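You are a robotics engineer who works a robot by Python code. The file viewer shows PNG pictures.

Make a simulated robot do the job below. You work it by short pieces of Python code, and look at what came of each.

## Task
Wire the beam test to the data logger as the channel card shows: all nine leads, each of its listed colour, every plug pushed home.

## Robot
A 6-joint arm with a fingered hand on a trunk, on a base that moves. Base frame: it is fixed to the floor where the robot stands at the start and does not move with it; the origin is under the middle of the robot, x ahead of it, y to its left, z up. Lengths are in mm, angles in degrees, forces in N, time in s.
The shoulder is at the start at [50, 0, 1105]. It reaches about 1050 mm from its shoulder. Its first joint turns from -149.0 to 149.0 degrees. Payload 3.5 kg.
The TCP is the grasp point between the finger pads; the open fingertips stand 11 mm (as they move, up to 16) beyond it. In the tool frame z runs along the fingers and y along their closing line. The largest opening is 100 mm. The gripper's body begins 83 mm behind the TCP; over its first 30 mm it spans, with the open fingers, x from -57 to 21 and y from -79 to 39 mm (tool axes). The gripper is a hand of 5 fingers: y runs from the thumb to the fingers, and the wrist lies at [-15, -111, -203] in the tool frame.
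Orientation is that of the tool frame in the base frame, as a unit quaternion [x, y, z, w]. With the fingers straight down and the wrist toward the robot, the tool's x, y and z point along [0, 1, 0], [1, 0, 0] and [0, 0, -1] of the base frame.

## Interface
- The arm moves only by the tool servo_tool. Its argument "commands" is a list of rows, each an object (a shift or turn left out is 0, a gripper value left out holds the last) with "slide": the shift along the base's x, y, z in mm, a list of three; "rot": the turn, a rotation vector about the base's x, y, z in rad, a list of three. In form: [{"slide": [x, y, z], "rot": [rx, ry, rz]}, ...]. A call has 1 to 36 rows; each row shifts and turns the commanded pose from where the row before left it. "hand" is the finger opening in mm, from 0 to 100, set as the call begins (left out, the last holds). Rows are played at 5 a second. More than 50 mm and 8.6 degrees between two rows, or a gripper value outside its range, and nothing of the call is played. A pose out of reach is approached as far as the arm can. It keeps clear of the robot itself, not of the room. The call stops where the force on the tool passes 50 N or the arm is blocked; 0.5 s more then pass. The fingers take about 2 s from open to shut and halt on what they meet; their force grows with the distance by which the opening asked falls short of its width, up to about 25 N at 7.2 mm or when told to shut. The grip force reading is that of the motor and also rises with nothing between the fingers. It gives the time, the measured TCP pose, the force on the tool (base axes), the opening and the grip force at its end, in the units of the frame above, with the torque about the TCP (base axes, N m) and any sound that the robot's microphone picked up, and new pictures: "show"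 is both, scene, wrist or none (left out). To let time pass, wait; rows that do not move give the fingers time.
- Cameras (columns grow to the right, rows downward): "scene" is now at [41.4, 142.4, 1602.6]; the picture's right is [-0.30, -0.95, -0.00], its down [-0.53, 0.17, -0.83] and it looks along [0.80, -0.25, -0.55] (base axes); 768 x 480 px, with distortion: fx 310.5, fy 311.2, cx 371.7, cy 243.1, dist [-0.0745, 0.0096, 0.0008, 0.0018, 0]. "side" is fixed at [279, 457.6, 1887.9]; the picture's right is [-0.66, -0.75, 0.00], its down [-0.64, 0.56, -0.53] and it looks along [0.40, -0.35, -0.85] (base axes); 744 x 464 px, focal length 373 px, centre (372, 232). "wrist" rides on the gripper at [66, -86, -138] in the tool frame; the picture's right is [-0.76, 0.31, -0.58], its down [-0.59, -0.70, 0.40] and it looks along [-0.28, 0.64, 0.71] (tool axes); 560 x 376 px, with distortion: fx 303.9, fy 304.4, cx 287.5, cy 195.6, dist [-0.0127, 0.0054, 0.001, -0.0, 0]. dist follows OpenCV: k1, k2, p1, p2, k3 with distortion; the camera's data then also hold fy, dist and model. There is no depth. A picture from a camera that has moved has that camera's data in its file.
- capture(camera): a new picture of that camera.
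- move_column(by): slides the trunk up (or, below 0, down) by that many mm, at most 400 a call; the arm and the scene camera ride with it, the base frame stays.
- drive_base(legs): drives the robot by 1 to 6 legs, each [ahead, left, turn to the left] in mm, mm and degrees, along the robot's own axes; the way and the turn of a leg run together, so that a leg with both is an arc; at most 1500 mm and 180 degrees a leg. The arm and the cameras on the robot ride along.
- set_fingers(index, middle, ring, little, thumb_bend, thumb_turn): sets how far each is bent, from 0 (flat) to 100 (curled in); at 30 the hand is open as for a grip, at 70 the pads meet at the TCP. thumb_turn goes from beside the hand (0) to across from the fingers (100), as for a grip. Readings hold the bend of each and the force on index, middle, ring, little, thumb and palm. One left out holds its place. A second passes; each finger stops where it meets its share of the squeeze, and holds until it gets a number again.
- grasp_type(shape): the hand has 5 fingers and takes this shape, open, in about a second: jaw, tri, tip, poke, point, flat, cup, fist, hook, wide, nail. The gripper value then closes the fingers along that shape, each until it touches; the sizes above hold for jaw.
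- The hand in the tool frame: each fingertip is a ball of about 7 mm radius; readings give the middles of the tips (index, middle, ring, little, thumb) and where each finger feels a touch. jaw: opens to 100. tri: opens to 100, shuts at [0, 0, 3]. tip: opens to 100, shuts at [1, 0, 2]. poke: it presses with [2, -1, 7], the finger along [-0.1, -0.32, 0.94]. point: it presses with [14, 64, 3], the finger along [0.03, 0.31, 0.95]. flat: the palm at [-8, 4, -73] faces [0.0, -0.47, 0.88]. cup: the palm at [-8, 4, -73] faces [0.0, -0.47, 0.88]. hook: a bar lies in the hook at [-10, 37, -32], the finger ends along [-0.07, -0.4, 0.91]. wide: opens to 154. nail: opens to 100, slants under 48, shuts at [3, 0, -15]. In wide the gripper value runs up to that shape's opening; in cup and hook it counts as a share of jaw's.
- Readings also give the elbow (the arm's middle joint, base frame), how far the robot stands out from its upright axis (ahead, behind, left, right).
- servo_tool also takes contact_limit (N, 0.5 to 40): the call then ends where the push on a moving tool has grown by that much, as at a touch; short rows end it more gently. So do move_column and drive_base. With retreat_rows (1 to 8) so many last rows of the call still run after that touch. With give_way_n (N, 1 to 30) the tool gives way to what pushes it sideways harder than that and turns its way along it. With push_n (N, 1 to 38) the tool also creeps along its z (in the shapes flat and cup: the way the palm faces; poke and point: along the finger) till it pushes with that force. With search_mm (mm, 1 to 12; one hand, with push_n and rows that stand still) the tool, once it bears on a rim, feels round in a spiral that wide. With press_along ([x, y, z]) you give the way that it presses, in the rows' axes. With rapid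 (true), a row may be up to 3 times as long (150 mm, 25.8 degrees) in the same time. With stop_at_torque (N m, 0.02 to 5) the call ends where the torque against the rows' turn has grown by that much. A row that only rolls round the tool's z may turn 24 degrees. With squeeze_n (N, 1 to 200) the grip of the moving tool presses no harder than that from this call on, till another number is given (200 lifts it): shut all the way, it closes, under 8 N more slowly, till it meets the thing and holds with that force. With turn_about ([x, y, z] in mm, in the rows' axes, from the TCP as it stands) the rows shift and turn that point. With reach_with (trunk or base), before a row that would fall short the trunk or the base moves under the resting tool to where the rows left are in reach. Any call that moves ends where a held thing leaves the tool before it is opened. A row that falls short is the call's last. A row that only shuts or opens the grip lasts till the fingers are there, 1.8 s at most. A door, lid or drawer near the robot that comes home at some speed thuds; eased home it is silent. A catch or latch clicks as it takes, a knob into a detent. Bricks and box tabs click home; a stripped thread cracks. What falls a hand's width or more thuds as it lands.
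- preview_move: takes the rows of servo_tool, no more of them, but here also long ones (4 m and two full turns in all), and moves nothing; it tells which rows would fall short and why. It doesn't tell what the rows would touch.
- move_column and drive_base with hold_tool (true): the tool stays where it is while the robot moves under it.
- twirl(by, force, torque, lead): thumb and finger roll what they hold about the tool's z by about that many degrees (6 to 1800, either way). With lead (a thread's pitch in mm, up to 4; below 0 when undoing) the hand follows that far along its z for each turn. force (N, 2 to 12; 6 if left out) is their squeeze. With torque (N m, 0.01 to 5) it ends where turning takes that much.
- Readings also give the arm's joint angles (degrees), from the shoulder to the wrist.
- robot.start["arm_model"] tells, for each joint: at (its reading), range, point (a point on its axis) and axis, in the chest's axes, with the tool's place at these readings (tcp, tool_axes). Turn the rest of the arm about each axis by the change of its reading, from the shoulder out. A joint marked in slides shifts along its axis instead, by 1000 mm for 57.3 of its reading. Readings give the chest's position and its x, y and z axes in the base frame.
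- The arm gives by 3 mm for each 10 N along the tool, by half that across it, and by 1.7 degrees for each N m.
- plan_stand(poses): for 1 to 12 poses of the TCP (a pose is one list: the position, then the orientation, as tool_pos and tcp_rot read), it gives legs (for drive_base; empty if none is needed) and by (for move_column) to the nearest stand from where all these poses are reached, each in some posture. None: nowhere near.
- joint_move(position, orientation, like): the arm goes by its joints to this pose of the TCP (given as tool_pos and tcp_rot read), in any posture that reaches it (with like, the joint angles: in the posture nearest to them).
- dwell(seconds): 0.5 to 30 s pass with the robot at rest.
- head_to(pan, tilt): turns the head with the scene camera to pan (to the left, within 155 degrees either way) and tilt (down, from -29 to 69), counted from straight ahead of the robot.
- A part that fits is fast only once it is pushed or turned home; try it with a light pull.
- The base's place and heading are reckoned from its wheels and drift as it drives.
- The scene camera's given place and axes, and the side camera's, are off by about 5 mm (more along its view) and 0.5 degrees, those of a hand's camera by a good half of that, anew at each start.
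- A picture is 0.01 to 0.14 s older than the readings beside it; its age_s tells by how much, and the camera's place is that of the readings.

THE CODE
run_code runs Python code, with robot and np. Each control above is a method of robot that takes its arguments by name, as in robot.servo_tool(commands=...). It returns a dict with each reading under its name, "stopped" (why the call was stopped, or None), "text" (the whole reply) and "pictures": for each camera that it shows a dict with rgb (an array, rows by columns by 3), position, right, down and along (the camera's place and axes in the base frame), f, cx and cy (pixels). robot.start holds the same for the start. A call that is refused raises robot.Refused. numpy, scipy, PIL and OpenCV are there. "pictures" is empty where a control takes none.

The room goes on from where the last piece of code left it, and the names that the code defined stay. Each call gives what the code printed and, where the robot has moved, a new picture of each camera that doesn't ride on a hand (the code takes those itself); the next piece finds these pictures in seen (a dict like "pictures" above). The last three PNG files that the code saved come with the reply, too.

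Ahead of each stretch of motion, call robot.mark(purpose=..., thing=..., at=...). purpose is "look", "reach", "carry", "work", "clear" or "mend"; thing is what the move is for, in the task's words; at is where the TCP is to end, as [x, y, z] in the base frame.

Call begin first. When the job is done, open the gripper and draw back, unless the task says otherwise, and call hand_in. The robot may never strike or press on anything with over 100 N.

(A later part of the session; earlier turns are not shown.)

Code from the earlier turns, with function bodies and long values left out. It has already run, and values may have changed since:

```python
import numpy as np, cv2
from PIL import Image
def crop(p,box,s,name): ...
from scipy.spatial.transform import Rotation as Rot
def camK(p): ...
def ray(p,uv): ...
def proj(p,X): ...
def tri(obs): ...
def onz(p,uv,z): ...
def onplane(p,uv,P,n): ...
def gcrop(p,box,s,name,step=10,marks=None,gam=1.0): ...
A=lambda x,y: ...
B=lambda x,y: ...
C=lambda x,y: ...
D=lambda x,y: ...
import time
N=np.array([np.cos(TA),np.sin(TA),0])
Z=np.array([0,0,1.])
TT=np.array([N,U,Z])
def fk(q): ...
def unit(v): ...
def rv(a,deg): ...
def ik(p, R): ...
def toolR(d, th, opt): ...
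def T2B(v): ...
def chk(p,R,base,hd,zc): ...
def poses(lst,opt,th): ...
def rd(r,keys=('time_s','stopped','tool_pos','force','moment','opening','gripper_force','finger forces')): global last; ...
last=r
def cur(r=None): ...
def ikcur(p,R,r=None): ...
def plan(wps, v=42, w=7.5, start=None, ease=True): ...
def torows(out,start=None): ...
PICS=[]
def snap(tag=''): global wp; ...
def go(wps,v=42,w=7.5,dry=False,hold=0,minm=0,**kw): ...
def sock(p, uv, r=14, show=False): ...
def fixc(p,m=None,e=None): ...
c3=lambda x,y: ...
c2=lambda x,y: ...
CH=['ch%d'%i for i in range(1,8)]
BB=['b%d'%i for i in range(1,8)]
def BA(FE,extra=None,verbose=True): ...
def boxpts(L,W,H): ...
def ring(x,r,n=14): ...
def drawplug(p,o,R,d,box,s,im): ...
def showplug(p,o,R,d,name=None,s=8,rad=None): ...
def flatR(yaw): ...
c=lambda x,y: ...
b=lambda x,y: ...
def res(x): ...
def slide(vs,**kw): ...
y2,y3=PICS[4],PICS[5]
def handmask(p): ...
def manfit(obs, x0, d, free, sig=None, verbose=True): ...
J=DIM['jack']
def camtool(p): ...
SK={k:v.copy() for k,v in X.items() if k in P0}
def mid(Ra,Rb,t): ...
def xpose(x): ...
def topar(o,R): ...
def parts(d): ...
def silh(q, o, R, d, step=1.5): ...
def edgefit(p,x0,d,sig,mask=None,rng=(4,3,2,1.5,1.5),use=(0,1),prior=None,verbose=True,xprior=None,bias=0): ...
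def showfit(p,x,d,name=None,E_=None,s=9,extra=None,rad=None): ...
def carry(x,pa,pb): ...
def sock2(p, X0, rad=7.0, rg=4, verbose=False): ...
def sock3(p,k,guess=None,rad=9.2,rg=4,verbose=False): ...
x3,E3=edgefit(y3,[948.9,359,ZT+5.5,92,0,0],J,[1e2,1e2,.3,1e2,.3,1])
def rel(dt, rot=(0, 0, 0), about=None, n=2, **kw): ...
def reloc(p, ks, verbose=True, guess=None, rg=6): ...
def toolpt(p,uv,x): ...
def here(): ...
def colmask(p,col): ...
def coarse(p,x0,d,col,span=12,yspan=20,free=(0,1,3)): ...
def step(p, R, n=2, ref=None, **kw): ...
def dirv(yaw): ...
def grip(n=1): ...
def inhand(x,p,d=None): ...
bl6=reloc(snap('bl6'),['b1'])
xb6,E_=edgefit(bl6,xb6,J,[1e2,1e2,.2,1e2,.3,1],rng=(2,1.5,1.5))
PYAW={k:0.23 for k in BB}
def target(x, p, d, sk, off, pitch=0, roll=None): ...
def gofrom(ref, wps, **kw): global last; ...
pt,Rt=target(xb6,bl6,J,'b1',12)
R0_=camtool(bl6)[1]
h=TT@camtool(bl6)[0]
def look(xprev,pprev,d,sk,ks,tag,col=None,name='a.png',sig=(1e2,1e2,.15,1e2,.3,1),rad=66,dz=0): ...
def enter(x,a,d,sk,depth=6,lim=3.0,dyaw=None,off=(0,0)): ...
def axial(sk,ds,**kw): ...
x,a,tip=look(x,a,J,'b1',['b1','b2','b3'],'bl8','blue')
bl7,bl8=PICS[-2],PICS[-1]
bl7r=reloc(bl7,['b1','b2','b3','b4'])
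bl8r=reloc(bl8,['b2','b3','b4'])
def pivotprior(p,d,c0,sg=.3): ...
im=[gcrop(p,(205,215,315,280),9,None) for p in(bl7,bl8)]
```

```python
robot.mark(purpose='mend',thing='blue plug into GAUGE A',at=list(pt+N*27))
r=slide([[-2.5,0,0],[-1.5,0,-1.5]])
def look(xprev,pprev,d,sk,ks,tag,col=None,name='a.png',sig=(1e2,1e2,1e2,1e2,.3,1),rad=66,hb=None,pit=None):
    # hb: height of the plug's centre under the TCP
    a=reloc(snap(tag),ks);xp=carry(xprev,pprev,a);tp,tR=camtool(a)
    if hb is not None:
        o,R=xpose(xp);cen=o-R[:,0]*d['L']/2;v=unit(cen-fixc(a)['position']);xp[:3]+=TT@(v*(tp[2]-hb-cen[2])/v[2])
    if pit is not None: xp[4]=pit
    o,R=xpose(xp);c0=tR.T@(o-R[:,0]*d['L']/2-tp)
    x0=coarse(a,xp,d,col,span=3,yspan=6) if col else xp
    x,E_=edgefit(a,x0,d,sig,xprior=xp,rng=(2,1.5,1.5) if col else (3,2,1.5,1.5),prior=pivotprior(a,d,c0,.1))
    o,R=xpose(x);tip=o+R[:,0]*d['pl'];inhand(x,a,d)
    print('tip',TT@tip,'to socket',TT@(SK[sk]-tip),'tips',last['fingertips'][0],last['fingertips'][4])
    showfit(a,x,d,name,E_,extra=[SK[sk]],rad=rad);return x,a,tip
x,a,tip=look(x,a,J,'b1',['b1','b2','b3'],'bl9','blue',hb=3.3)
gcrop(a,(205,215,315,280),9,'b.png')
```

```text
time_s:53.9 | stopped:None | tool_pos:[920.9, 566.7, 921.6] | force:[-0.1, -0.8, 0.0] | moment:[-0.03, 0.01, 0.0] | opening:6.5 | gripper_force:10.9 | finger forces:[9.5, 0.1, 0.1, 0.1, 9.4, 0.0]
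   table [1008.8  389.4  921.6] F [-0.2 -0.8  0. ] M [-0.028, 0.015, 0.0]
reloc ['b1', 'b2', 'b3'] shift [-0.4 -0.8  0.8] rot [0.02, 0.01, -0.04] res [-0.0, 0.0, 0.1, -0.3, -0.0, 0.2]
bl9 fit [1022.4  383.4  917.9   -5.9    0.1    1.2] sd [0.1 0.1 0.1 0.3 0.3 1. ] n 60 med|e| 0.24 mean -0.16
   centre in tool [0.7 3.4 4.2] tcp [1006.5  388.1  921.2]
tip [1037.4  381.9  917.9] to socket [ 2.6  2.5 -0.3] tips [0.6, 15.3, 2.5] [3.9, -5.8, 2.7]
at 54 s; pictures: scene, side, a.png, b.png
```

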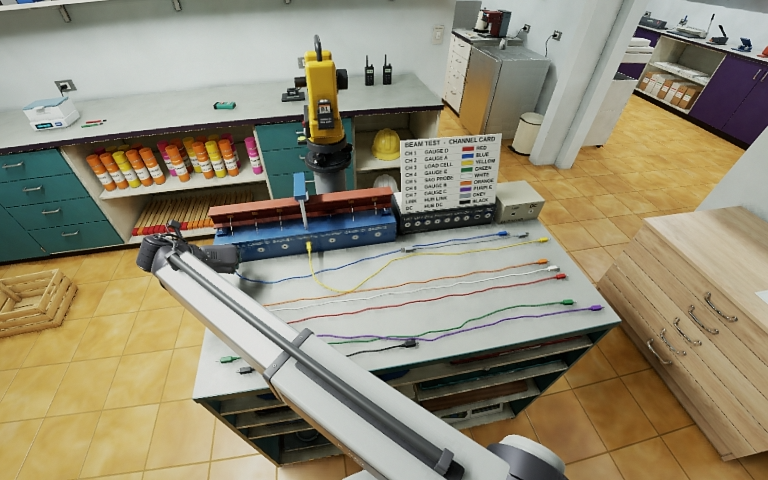

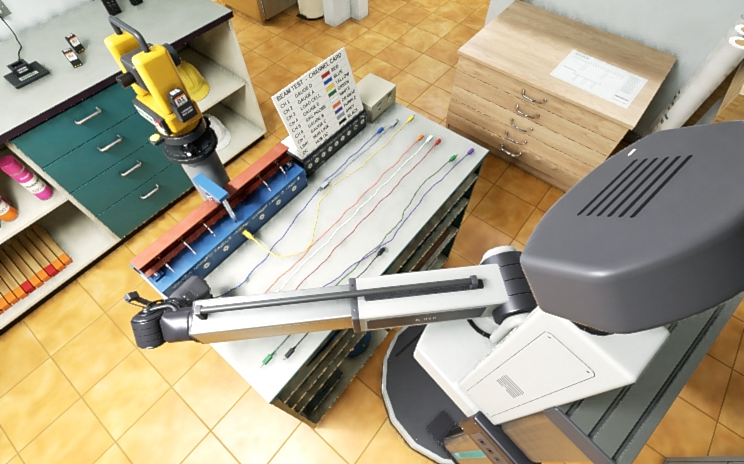

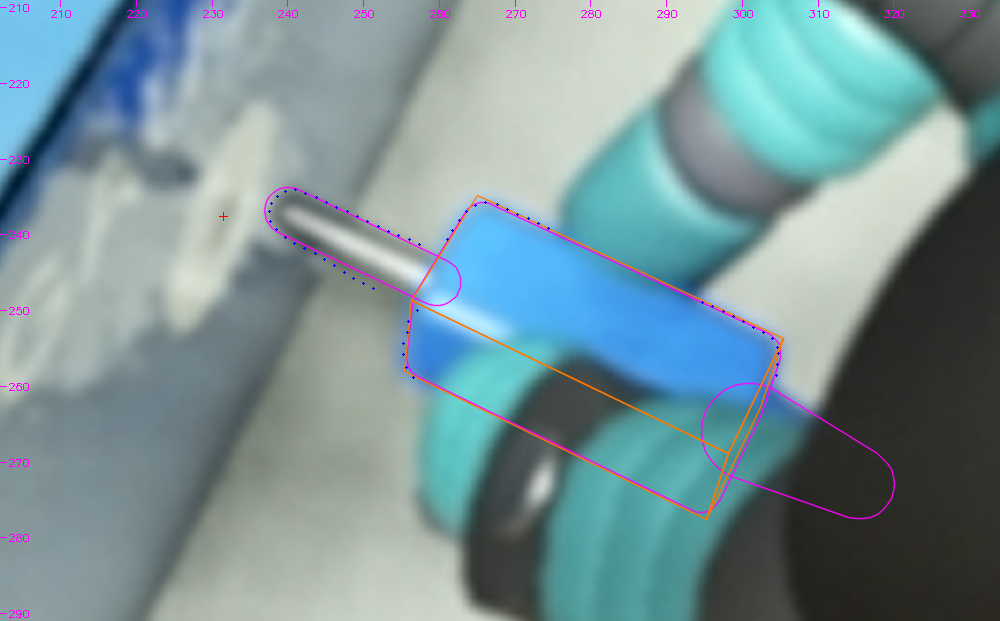

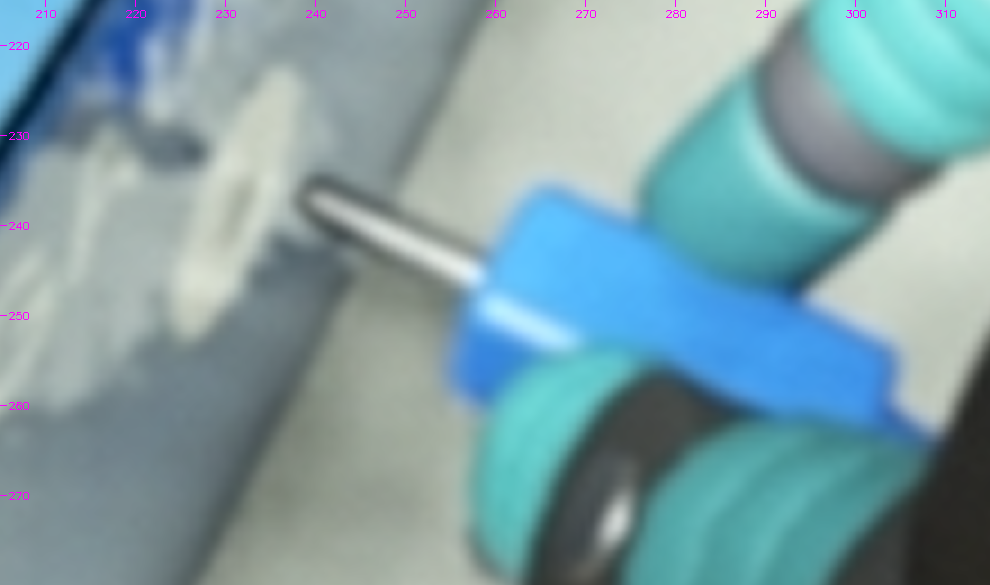

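```python
enter(x,a,J,'b1',off=(-.5,-.7))
x,a,tip=look(x,a,J,'b1',['b2','b3'],'bl10','blue',hb=3.0)
gcrop(a,(205,215,315,280),9,'b.png')
```

```text
time_s:58.0 | stopped:stopped in row 8: the force on the tool changed by as much as was asked; the commanded pose now lies on the row's line, as far along as the tool got | tool_pos:[925.0, 566.8, 918.9] | force:[-1.4, -1.3, 0.1] | moment:[-0.02, 0.02, -0.03] | opening:5.2 | gripper_force:17.4 | finger forces:[16.5, 0.0, 0.1, 0.0, 16.2, 0.1]
   rows 2 6 F [-1.6 -1.   0.1]
reloc ['b2', 'b3'] shift [ 0.2 -1.6  0.6] rot [0.0, -0.01, -0.04] res [-0.0, -0.1, 0.1, 0.1]
bl10 fit [1026.9  387.8  915.9   20.4    0.     0.9] sd [0.1 0.1 0.1 0.3 0.3 1. ] n 59 med|e| 0.29 mean 0.18
   centre in tool [1.9 4.1 4.6] tcp [1010.1  386.9  918.9]
tip [1040.9  393.   915.9] to socket [-1.  -8.7  1.7] tips [2.2, 13.8, 3.4] [0.9, -6.8, 2.8]
at 58 s; pictures: scene, side, a.png, b.png
```

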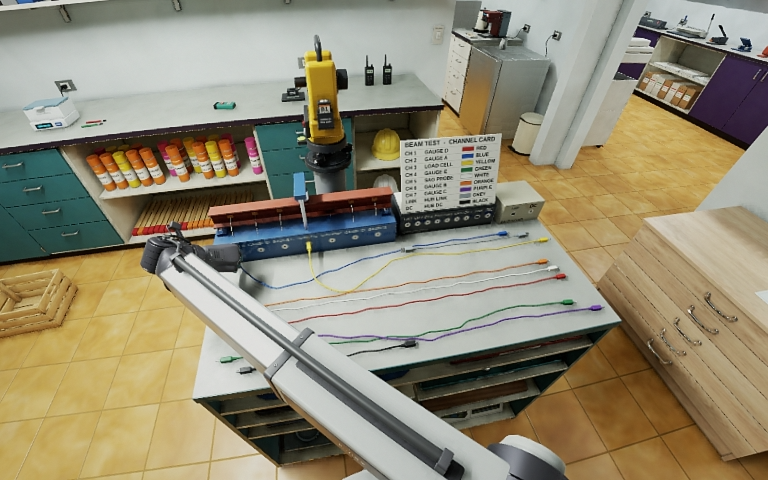

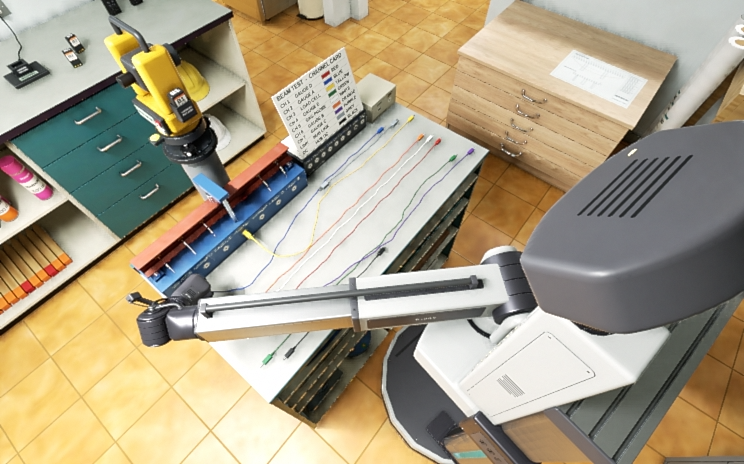

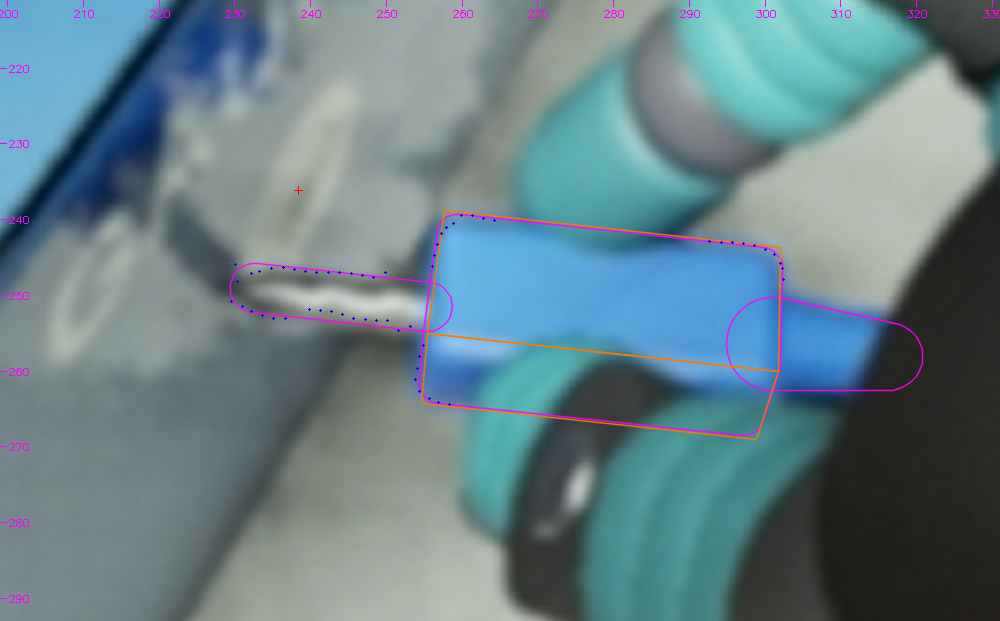

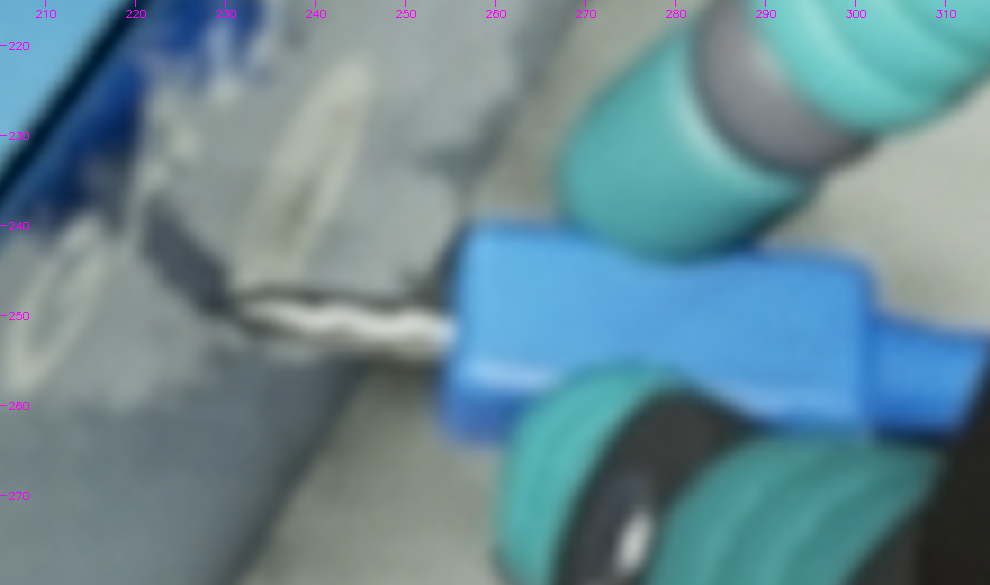

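```python
r=slide([[-3,0,0],[-3,0,0],[-2,0,0]])
x,a,tip=look(x,a,J,'b1',['b1','b2','b3'],'bl11','blue',hb=3.0)
gcrop(a,(205,215,315,280),9,'b.png');print(last['text'])
```

```text
time_s:59.6 | stopped:None | tool_pos:[916.4, 565.8, 919.6] | force:[0.3, 0.4, 0.7] | moment:[-0.01, -0.01, 0.01] | opening:3.9 | gripper_force:10.9 | finger forces:[11.3, 0.0, 0.1, 0.0, 11.2, 0.0]
   table [1004.2  389.3  919.6] F [0.4 0.3 0.7] M [-0.012, -0.008, 0.01]
reloc ['b1', 'b2', 'b3'] shift [-1.1 -0.9  0. ] rot [0.04, 0.03, -0.1] res [-0.1, 0.0, 0.1, -0.2, 0.0, 0.2]
bl11 fit [1019.4  385.1  916.4   -8.6    0.2    1.3] sd [0.1 0.1 0.1 0.3 0.3 0.9] n 61 med|e| 0.24 mean -0.2
   centre in tool [1.6 1.  4.4] tcp [1002.7  387.8  919.4]
tip [1034.3  382.9  916.5] to socket [5.7 1.4 1.2] tips [1.8, 11.2, 2.7] [4.4, -9.9, 4.4]
time_s: 59.6
tool_pos: [916.4, 565.8, 919.6]
tcp_rot: [0.956, 0.132, 0.258, -0.037]
force: [0.3, 0.4, 0.7]
moment: [-0.01, -0.01, 0.01]
opening: 3.9
gripper_force: 10.9
shape: tip
bend: [66.0, 100.0, 100.0, 100.0, 70.0, 100.0]
finger forces: [11.3, 0.0, 0.1, 0.0, 11.2, 0.0]
fingertips: [[1.8, 11.2, 2.7], [-8.3, -16.0, -48.3], [-23.5, -19.3, -56.2], [-32.5, -16.7, -62.8], [4.4, -9.9, 4.4]]
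touch: [[2.5, 7.7, 3.5], -, -, -, [3.2, -3.3, 2.1]]
joint angles: [-55.4, 88.8, 0.0, 17.1, -46.0, -93.2, 139.0]
elbow: [718.2, 557.4, 1087.7]
joints allow a turn about the tool's z of: [30.0, -110.0]
trunk travel left (down, up): [-600.0, 110.0]
robot x, y, heading: [279.3, 0.6, -0.3]
stands out: [648.0, 321.0, 704.0, 310.0]
chest position: [280.6, 2.2, 1105.3]
chest axes: [[1.0, -0.0042, 0.0009], [0.0042, 1.0, -0.002], [-0.0009, 0.002, 1.0]]
head pan, tilt: [0.0, 45.0]
at 60 s; pictures: scene, side, a.png, b.png
```

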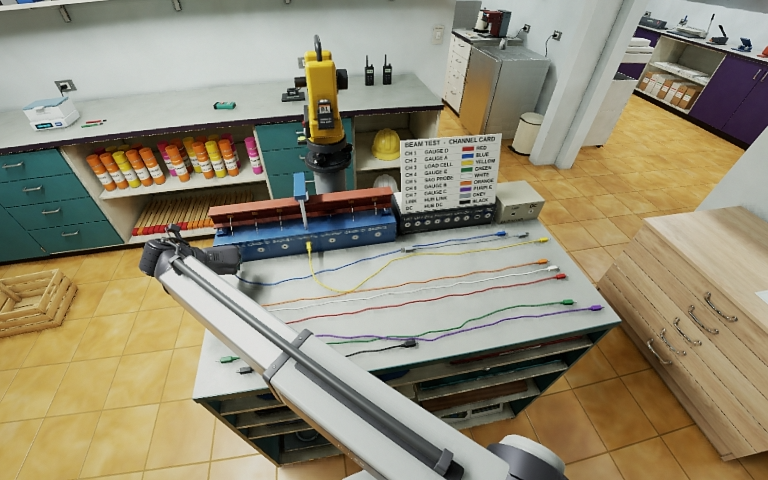

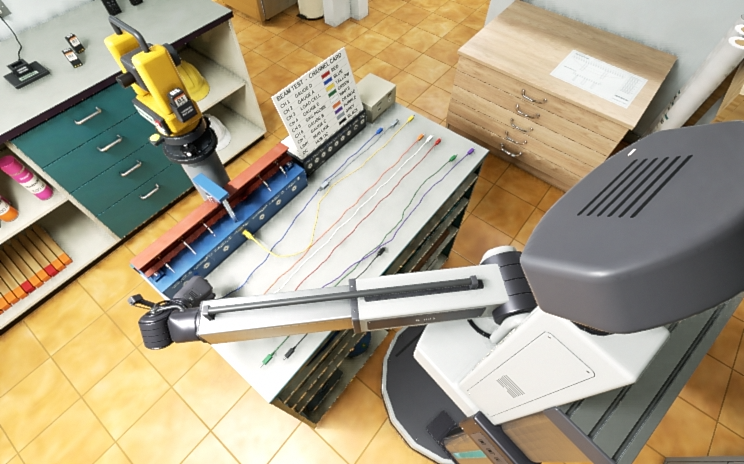

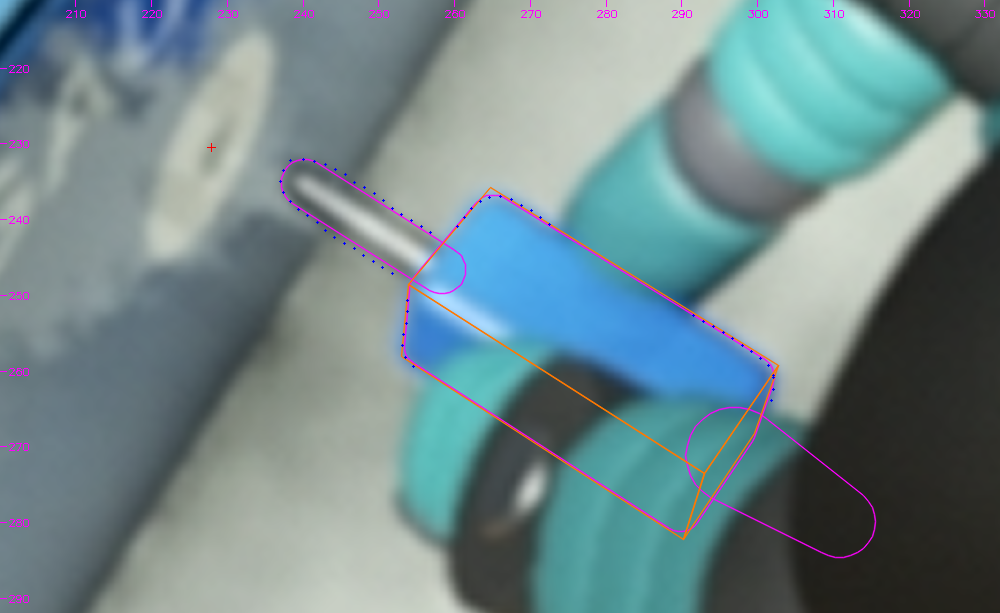

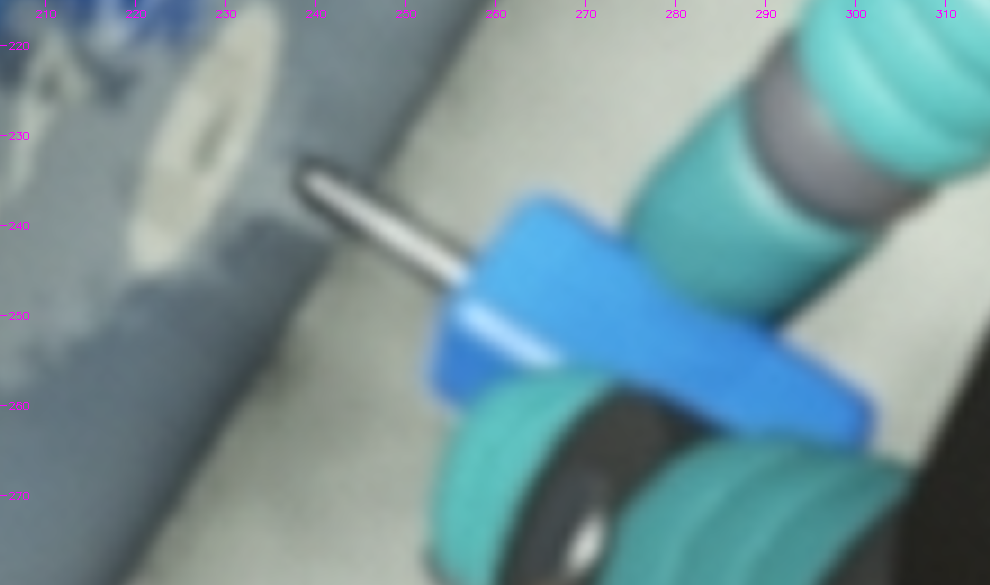

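```python
ims=[]
for i in range(3):
    time.sleep(1.0)
    w=robot.capture(camera='wrist')['pictures']['wrist'];ims.append(gcrop(w,(205,215,315,280),6,None))
    w['r']=last;w['tag']='s';xx=coarse(w,carry(x,a,w),J,'blue',span=3,yspan=10);print(xx,w['age_s'])
Image.fromarray(np.vstack(ims)).save('a.png')
```

```text
[1019.9  386.6  916.4   -7.8    0.2    1.3] 0.035
[1020.1  386.7  916.4   -7.3    0.2    1.3] 0.035
[1020.   386.6  916.4   -7.7    0.2    1.3] 0.035
at 60 s; pictures: a.png
```

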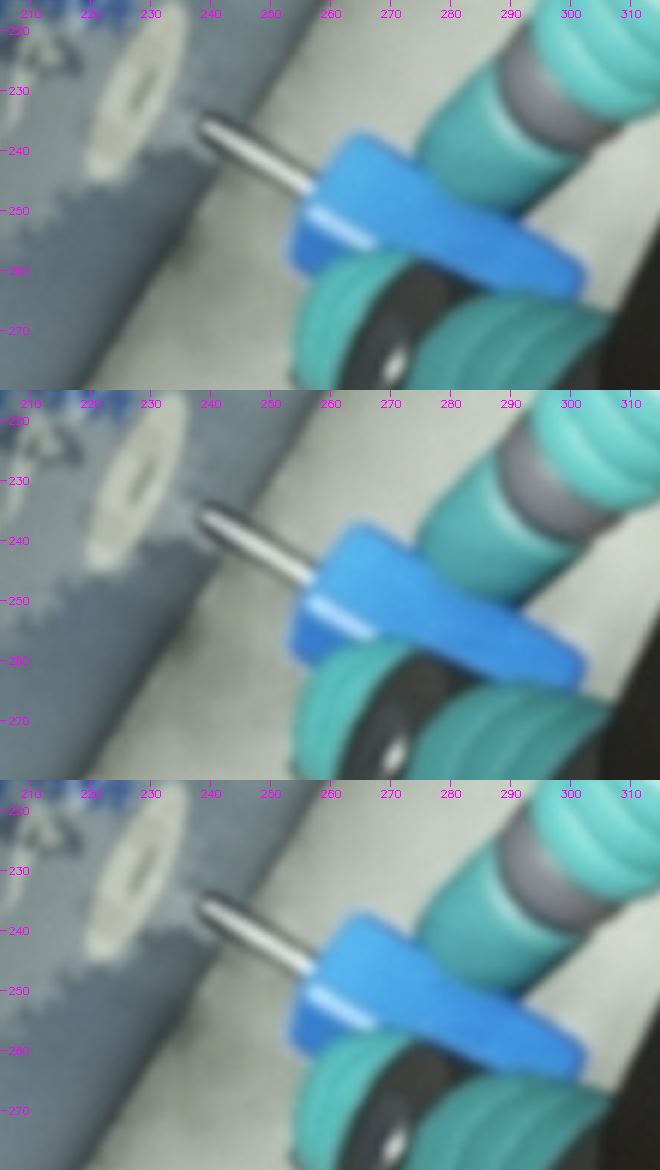

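```python
byt={p['tag']:p for p in PICS}
def freefit(p,x0,d,col,hb,ks=None,use=(0,1),name=None):
    tp,tR=camtool(p);xp=np.array(x0,float)
    o,R=xpose(xp);cen=o-R[:,0]*d['L']/2;v=unit(cen-fixc(p)['position']);xp[:3]+=TT@(v*(tp[2]-hb-cen[2])/v[2])
    o,R=xpose(xp);c0=tR.T@(o-R[:,0]*d['L']/2-tp)
    xx=coarse(p,xp,d,col,span=3,yspan=14)
    xx,E_=edgefit(p,xx,d,[1e2,1e2,1e2,1e2,1e2,3],prior=pivotprior(p,d,c0,.1),rng=(2,1.5,1.5),use=use)
    if name: showfit(p,xx,d,name,E_)
    return xx
J2=dict(J,pl=14.5)
for t in('y3','y4','y5','y6'): freefit(byt[t],carry(x3,y3,byt[t]),J2,'yellow',3.5)
for t in('bl6','bl7','bl8','bl9','bl10','bl11'): freefit(byt[t],carry(xb6,bl6,byt[t]),J2,'blue',3.5)
print('body only')
for t in('y3','y4','y5','y6','y7','y8'): freefit(byt[t],carry(x3,y3,byt[t]),J2,'yellow',3.5,use=(0,))
for t in('bl6','bl7','bl8','bl9','bl10','bl11'): freefit(byt[t],carry(xb6,bl6,byt[t]),J2,'blue',3.5,use=(0,))
```

```text
y3 fit [949.  359.3 876.8  90.2  -3.2   3.9] sd [0.2 0.1 0.3 0.7 1.2 2.3] n 75 med|e| 0.34 mean -0.24
y4 fit [950.  351.6 917.   89.2  -2.2   1.8] sd [0.2 0.1 0.3 0.7 1.3 2.1] n 71 med|e| 0.24 mean -0.15
y5 fit [1008.4  165.1  921.1   -4.6   -4.3    4.3] sd [0.1 0.2 0.3 0.9 1.4 2.3] n 63 med|e| 0.36 mean 0.11
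y6 fit [1023.1  170.   917.    -1.7   -1.6    5. ] sd [0.1 0.2 0.3 0.8 1.3 2.3] n 60 med|e| 0.32 mean -0.22
bl6 fit [980.8 334.2 878.5  97.1  -2.7   0.3] sd [0.2 0.1 0.3 0.8 1.3 2.3] n 63 med|e| 0.29 mean -0.24
bl7 fit [1012.3  386.6  917.8    2.6    0.2    0.9] sd [0.1 0.3 0.5 1.3 2.2 2.4] n 57 med|e| 0.18 mean -0.09
bl8 fit [1026.8  386.4  919.2   -3.6   -0.5    2.6] sd [0.1 0.2 0.3 0.7 1.3 2.4] n 57 med|e| 0.19 mean -0.11
bl9 fit [1023.   384.2  917.    -5.7    0.5    3.3] sd [0.1 0.2 0.3 0.7 1.3 2.4] n 59 med|e| 0.17 mean -0.11
bl10 fit [1026.3  389.9  916.3   24.5    6.5   -2.2] sd [0.3 0.3 0.7 1.8 3.  2.3] n 54 med|e| 0.22 mean 0.09
bl11 fit [1020.9  386.1  916.8   -6.5    3.9    1.5] sd [0.1 0.2 0.3 0.7 1.2 2.3] n 62 med|e| 0.21 mean -0.16
body only
y3 fit [948.9 359.2 876.7  90.4  -3.8   4.2] sd [0.4 0.1 0.6 1.6 2.6 2.5] n 46 med|e| 0.28 mean -0.19
y4 fit [950.2 351.5 916.6  88.1  -3.8   2.2] sd [0.4 0.1 0.6 1.7 2.7 2.3] n 41 med|e| 0.24 mean -0.15
y5 fit [1008.4  165.3  922.4   -2.9    1.5    4.1] sd [0.1 0.4 0.7 1.8 3.  2.6] n 38 med|e| 0.22 mean -0.16
y6 fit [1023.1  170.5  918.2    0.7    3.9    3.7] sd [0.1 0.4 0.8 2.  3.3 2.6] n 37 med|e| 0.21 mean -0.18
y7 fit [1032.4  169.5  917.7    2.9    1.4    3.7] sd [0.1 0.4 0.7 1.9 3.2 2.5] n 37 med|e| 0.19 mean -0.18
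y8 fit [1039.9  169.7  917.9    0.7   -3.7    2.3] sd [0.1 0.4 0.6 1.6 2.6 2.4] n 31 med|e| 0.23 mean -0.14
bl6 fit [981.1 334.2 878.1  95.7  -4.5   1. ] sd [0.3 0.1 0.5 1.4 2.3 2.5] n 35 med|e| 0.23 mean -0.11
bl7 fit [1012.3  386.   916.8   -0.4   -4.2    2.2] sd [0.1 0.3 0.6 1.5 2.4 2.4] n 32 med|e| 0.13 mean -0.05
bl8 fit [1026.9  386.7  920.    -2.2    2.8    1.8] sd [0.1 0.4 0.7 1.8 2.9 2.7] n 29 med|e| 0.12 mean -0.05
bl9 fit [1023.1  384.6  917.9   -3.6    4.3    2.1] sd [0.1 0.4 0.7 1.8 3.  2.6] n 32 med|e| 0.16 mean -0.06
bl10 fit [1026.2  390.   916.5   25.     7.1   -2. ] sd [0.3 0.3 0.7 1.8 3.  2.3] n 27 med|e| 0.2 mean 0.05
bl11 fit [1020.9  385.8  916.4   -7.8    2.2    2.4] sd [0.1 0.3 0.6 1.4 2.5 2.5] n 31 med|e| 0.14 mean -0.08
at 60 s; pictures: none, as the robot has not moved
```

```python
J.update(pl=14.5)
x,a,tip=look(x,a,J,'b1',['b1','b2','b3'],'bl12','blue',hb=3.0,pit=3)
e=TT@(SK['b1']-tip)
r=slide([[(e[0]-1.5)/2,e[1]*.7,e[2]*.7],[(e[0]-1.5)/2,e[1]*.3,e[2]*.3]])
x,a,tip=look(x,a,J,'b1',['b1','b2','b3'],'bl13','blue',hb=3.0,pit=3)
gcrop(a,(205,215,315,280),9,'b.png')
```

```text
reloc ['b1', 'b2', 'b3'] shift [-1.1 -0.8  0. ] rot [0.04, 0.03, -0.1] res [-0.1, 0.0, 0.1, -0.1, 0.0, 0.2]
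bl12 fit [1019.3  385.4  916.4   -5.8    3.     1.5] sd [0.1 0.1 0.1 0.3 0.3 1. ] n 63 med|e| 0.21 mean -0.14
   centre in tool [1.1 1.4 4.9] tcp [1002.7  387.9  919.3]
tip [1033.7  384.   917.2] to socket [6.2 0.4 0.5] tips [1.8, 11.2, 2.7] [4.4, -9.9, 4.4]
time_s:60.9 | stopped:None | tool_pos:[920.7, 566.9, 920.0] | force:[-0.1, -0.3, 0.5] | moment:[-0.01, -0.01, 0.01] | opening:4.0 | gripper_force:11.0 | finger forces:[11.8, 0.0, 0.1, 0.0, 11.8, 0.0]
   table [1008.6  389.6  920. ] F [-0.2 -0.3  0.5] M [-0.012, -0.008, 0.01]
reloc ['b1', 'b2', 'b3'] shift [-1.1 -1.8  0.1] rot [-0.0, 0.02, -0.03] res [-0.0, -0.0, 0.0, -0.1, -0.0, 0.1]
bl13 fit [1022.9  385.7  918.    -0.6    2.9    1.6] sd [0.1 0.1 0.1 0.3 0.3 1. ] n 56 med|e| 0.24 mean -0.07
   centre in tool [0.6 1.1 3.8] tcp [1007.2  386.8  920.3]
tip [1037.4  385.6  918.7] to socket [ 2.6 -1.3 -1.1] tips [1.1, 13.0, 2.9] [2.1, -8.7, 3.9]
at 61 s; pictures: scene, side, a.png, b.png
```

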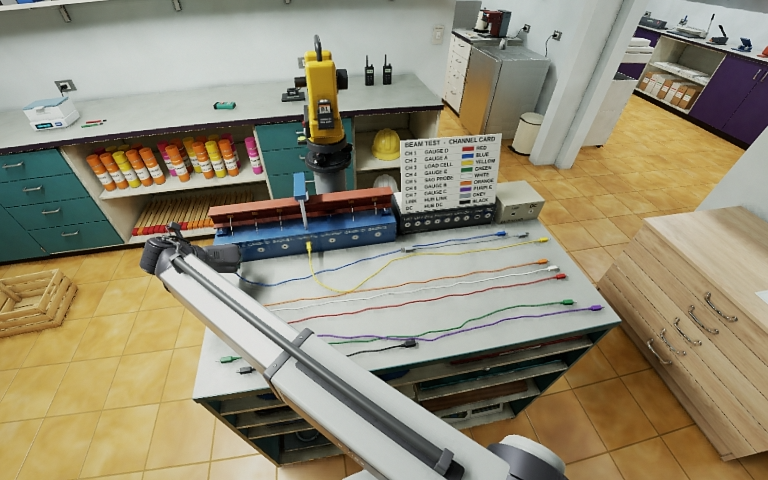

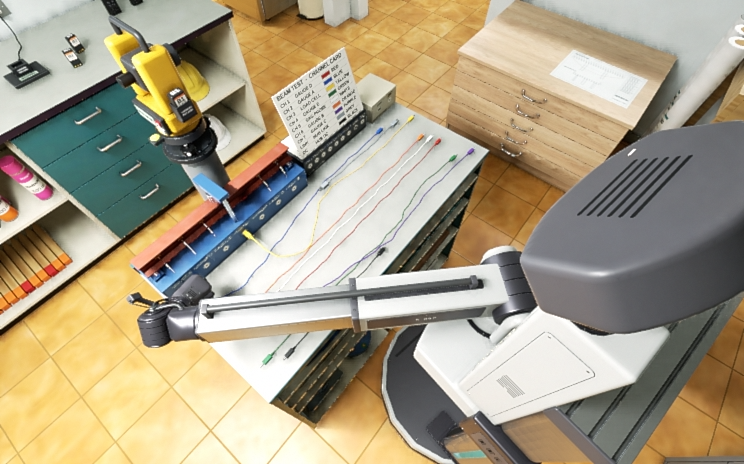

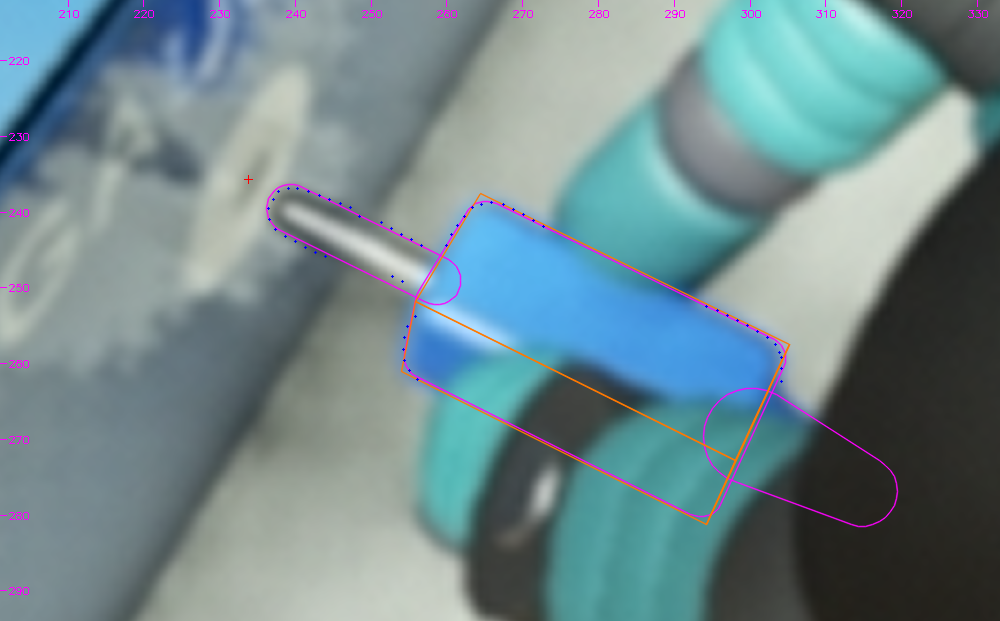

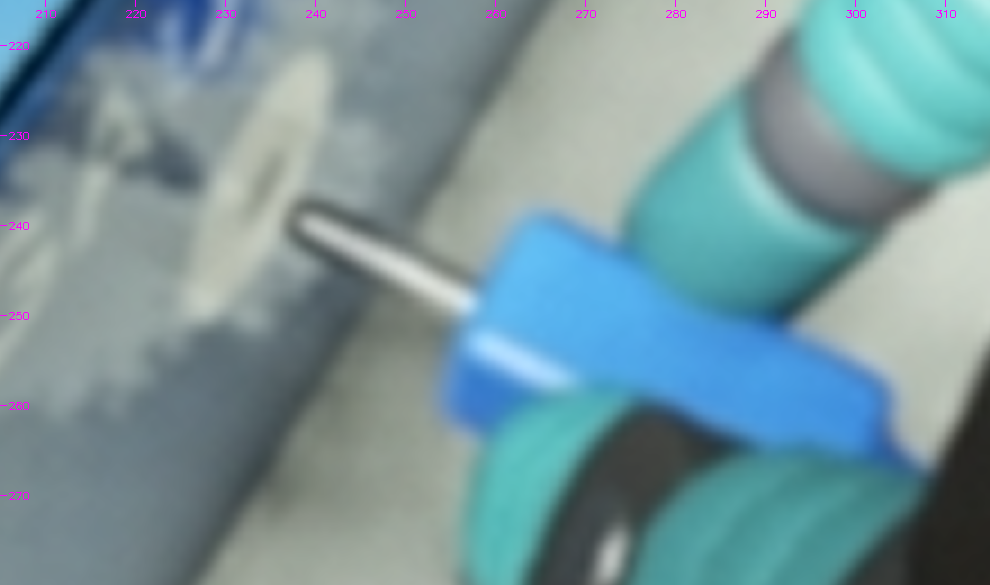

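```python
e=TT@(SK['b1']-tip)
r=slide([[e[0]-.8,e[1],e[2]]])
x,a,tip=look(x,a,J,'b1',['b1','b2','b3'],'bl14','blue',hb=3.0,pit=3)
i1=gcrop(a,(205,215,315,280),9,None)
e=TT@(SK['b1']-tip)
if np.hypot(e[1],e[2])<1.2:
    r=slide([[1.2,e[1],e[2]],[1.5,0,0],[1.5,0,0]])
    x,a,tip=look(x,a,J,'b1',['b2','b3'],'bl15','blue',hb=3.0,pit=3)
Image.fromarray(np.vstack([i1,gcrop(a,(205,215,315,280),9,None)])).save('b.png')
```

```text
time_s:61.5 | stopped:None | tool_pos:[923.3, 565.8, 920.1] | force:[0.7, 0.7, 0.5] | moment:[0.0, 0.01, 0.0] | opening:4.0 | gripper_force:11.4 | finger forces:[11.8, 0.1, 0.0, 0.1, 11.8, 0.0]
   table [1010.9  388.1  920.1] F [0.8 0.6 0.5] M [0.002, 0.01, 0.0]
reloc ['b1', 'b2', 'b3'] shift [-0.6 -1.4  0.8] rot [0.0, 0.01, -0.06] res [-0.0, 0.0, 0.1, -0.1, -0.0, 0.1]
bl14 fit [1024.8  385.6  917.8   -0.1    2.9    1.8] sd [0.1 0.1 0.1 0.3 0.3 1. ] n 59 med|e| 0.21 mean -0.07
   centre in tool [0.5 1.1 3.8] tcp [1009.1  386.5  920.2]
tip [1039.3  385.6  918.6] to socket [ 0.7 -1.2 -0.9] tips [1.1, 13.0, 2.9] [2.1, -8.7, 3.9]
at 62 s; pictures: scene, side, a.png, b.png
```

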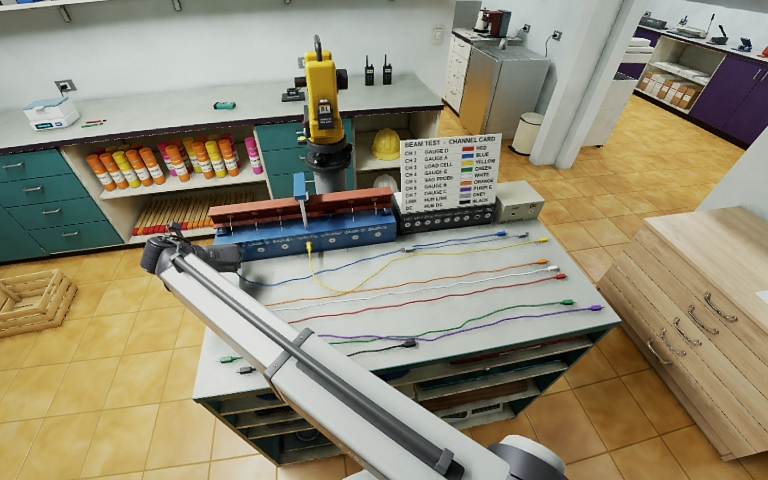

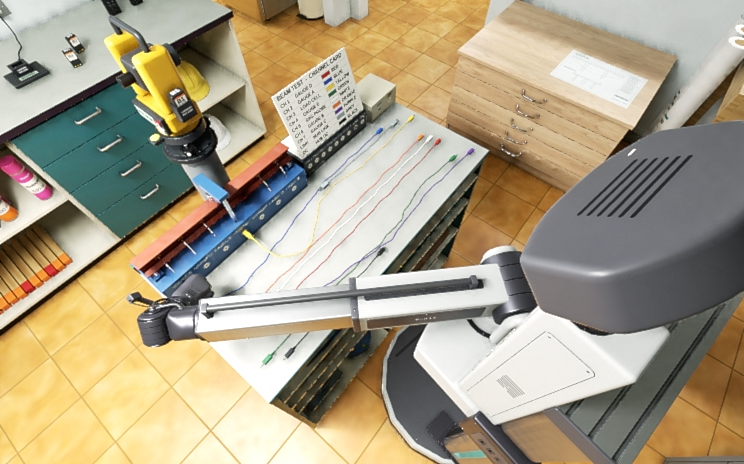

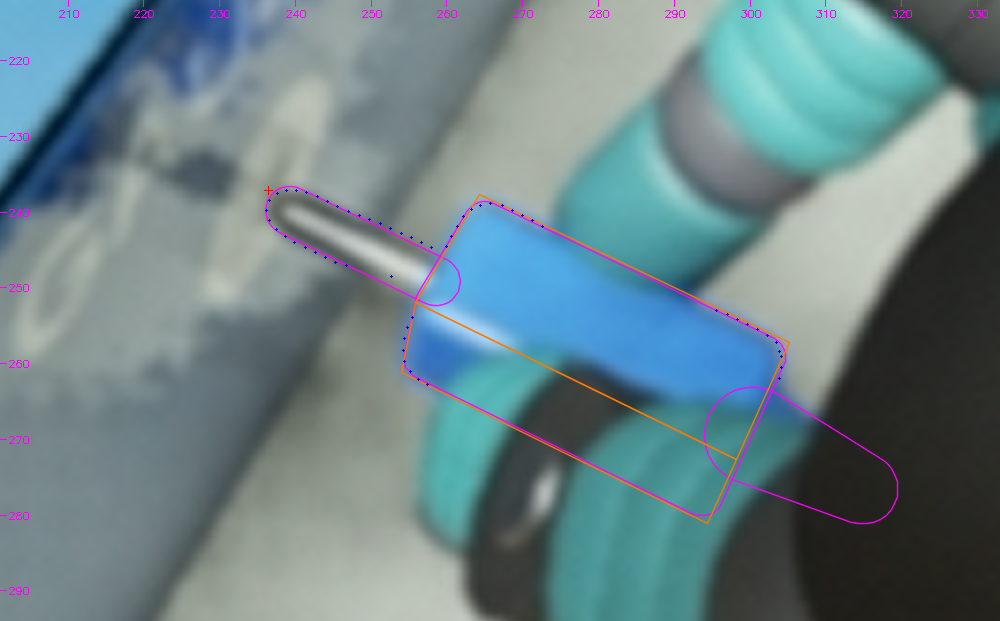

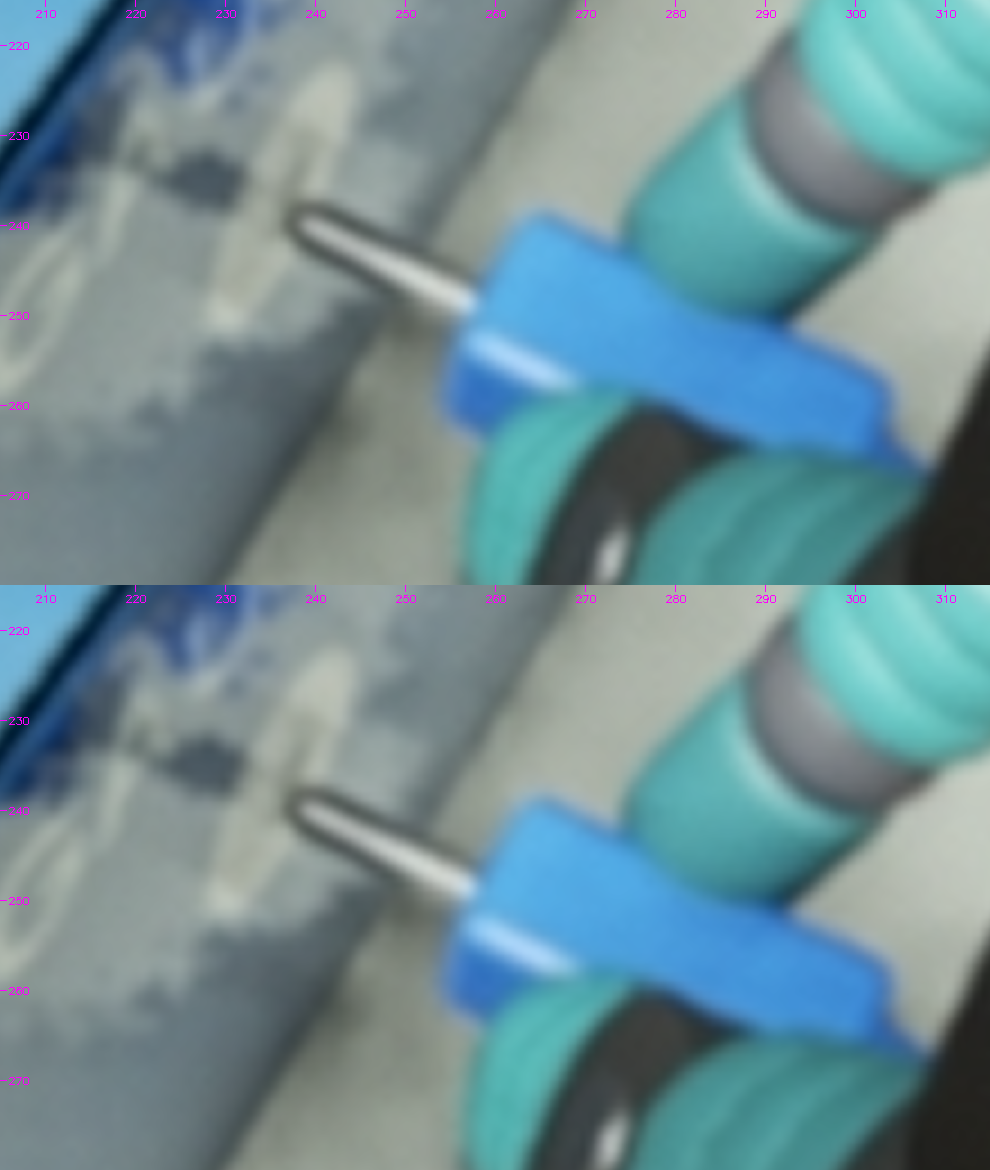

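```python
robot.mark(purpose='work',thing='blue plug into GAUGE A',at=list(pt+N*27))
r=slide([[.5,-.8,-.6],[1.3,0,0],[1.3,0,0],[1.3,0,0]],contact_limit=2.5)
x,a,tip=look(x,a,J,'b1',['b2','b3'],'bl15','blue',hb=3.0,pit=3)
gcrop(a,(205,215,315,280),9,'b.png')
```

```text
time_s:62.6 | stopped:None | tool_pos:[927.5, 566.4, 918.6] | force:[-2.0, -0.3, 0.2] | moment:[-0.01, -0.02, -0.04] | opening:4.0 | gripper_force:11.0 | finger forces:[12.0, 0.0, 0.0, 0.1, 11.4, 0.1]
   table [1015.2  387.9  918.6] F [-2.   0.1  0.2] M [-0.013, -0.018, -0.04]
reloc ['b2', 'b3'] shift [-0.5 -2.9 -0.3] rot [0.03, 0.01, -0.02] res [0.0, -0.1, -0.0, 0.1]
bl15 fit [1028.9  383.5  915.9   -0.7    3.     2. ] sd [0.1 0.1 0.1 0.3 0.3 1. ] n 61 med|e| 0.19 mean -0.11
   centre in tool [0.3 1.1 3.7] tcp [1013.4  384.6  918.3]
tip [1043.3  383.4  916.7] to socket [-3.3  1.   1. ] tips [1.1, 13.0, 2.9] [2.1, -8.7, 3.9]
at 63 s; pictures: scene, side, a.png, b.png
```

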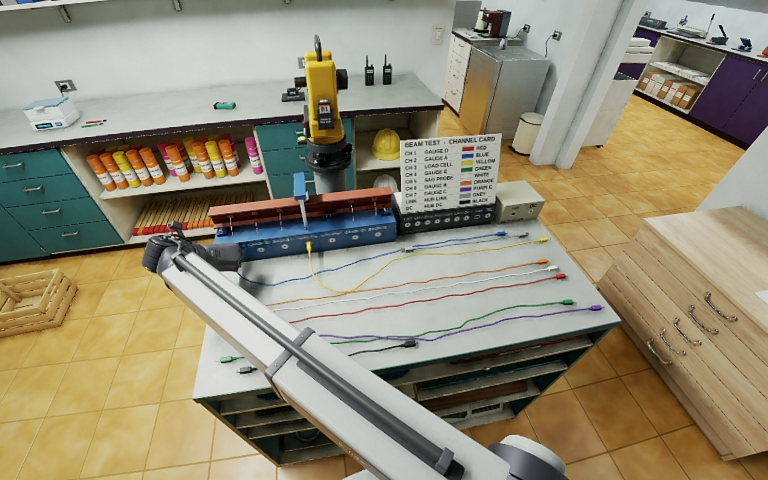

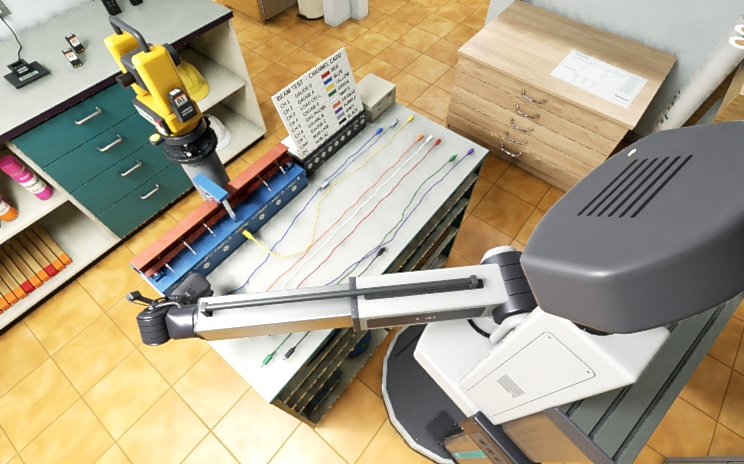

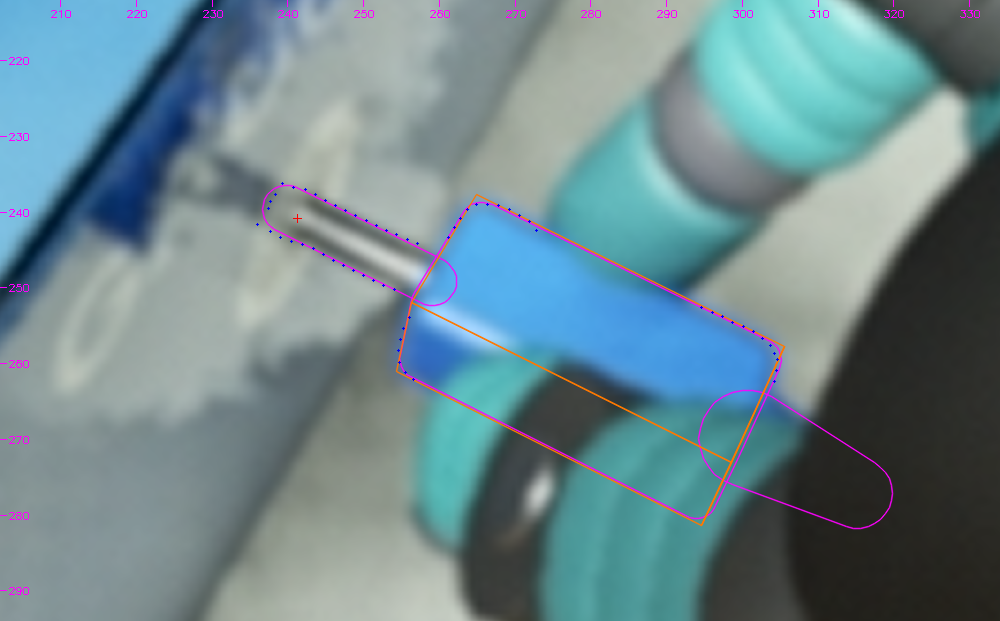

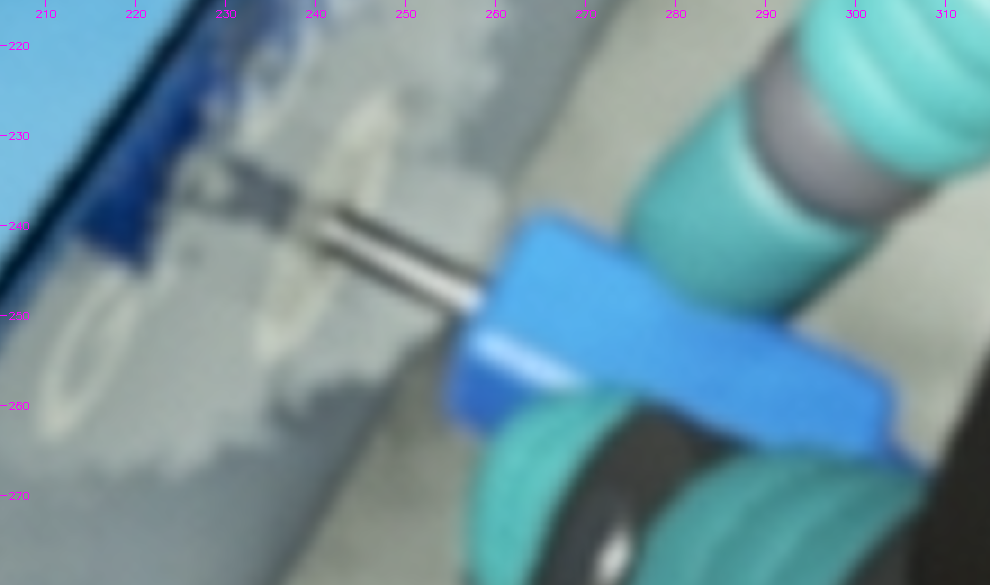

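```python
r=axial('b1',[2.5]*4+[1.5]*8,contact_limit=17)
a=snap('bl16');gcrop(a,(205,215,325,290),9,'b.png');print(r['fingertips'])
```

```text
time_s:64.9 | stopped:stopped in row 9: the force on the tool changed by as much as was asked; the commanded pose now lies on the row's line, as far along as the tool got | tool_pos:[935.2, 566.8, 921.0] | force:[-6.0, -0.2, 3.0] | moment:[0.01, 0.05, -0.04] | opening:6.8 | gripper_force:24.9 | finger forces:[23.4, 0.0, 0.1, 0.0, 24.9, 0.0]
   table [1022.8  386.9  921. ] F [-5.9  0.9  3. ] []
[[1.0, 14.0, 2.9], [-9.6, -16.0, -49.2], [-23.5, -19.3, -56.2], [-32.5, -16.7, -62.8], [-1.4, -6.4, 3.0]]
at 65 s; pictures: scene, side, b.png
```

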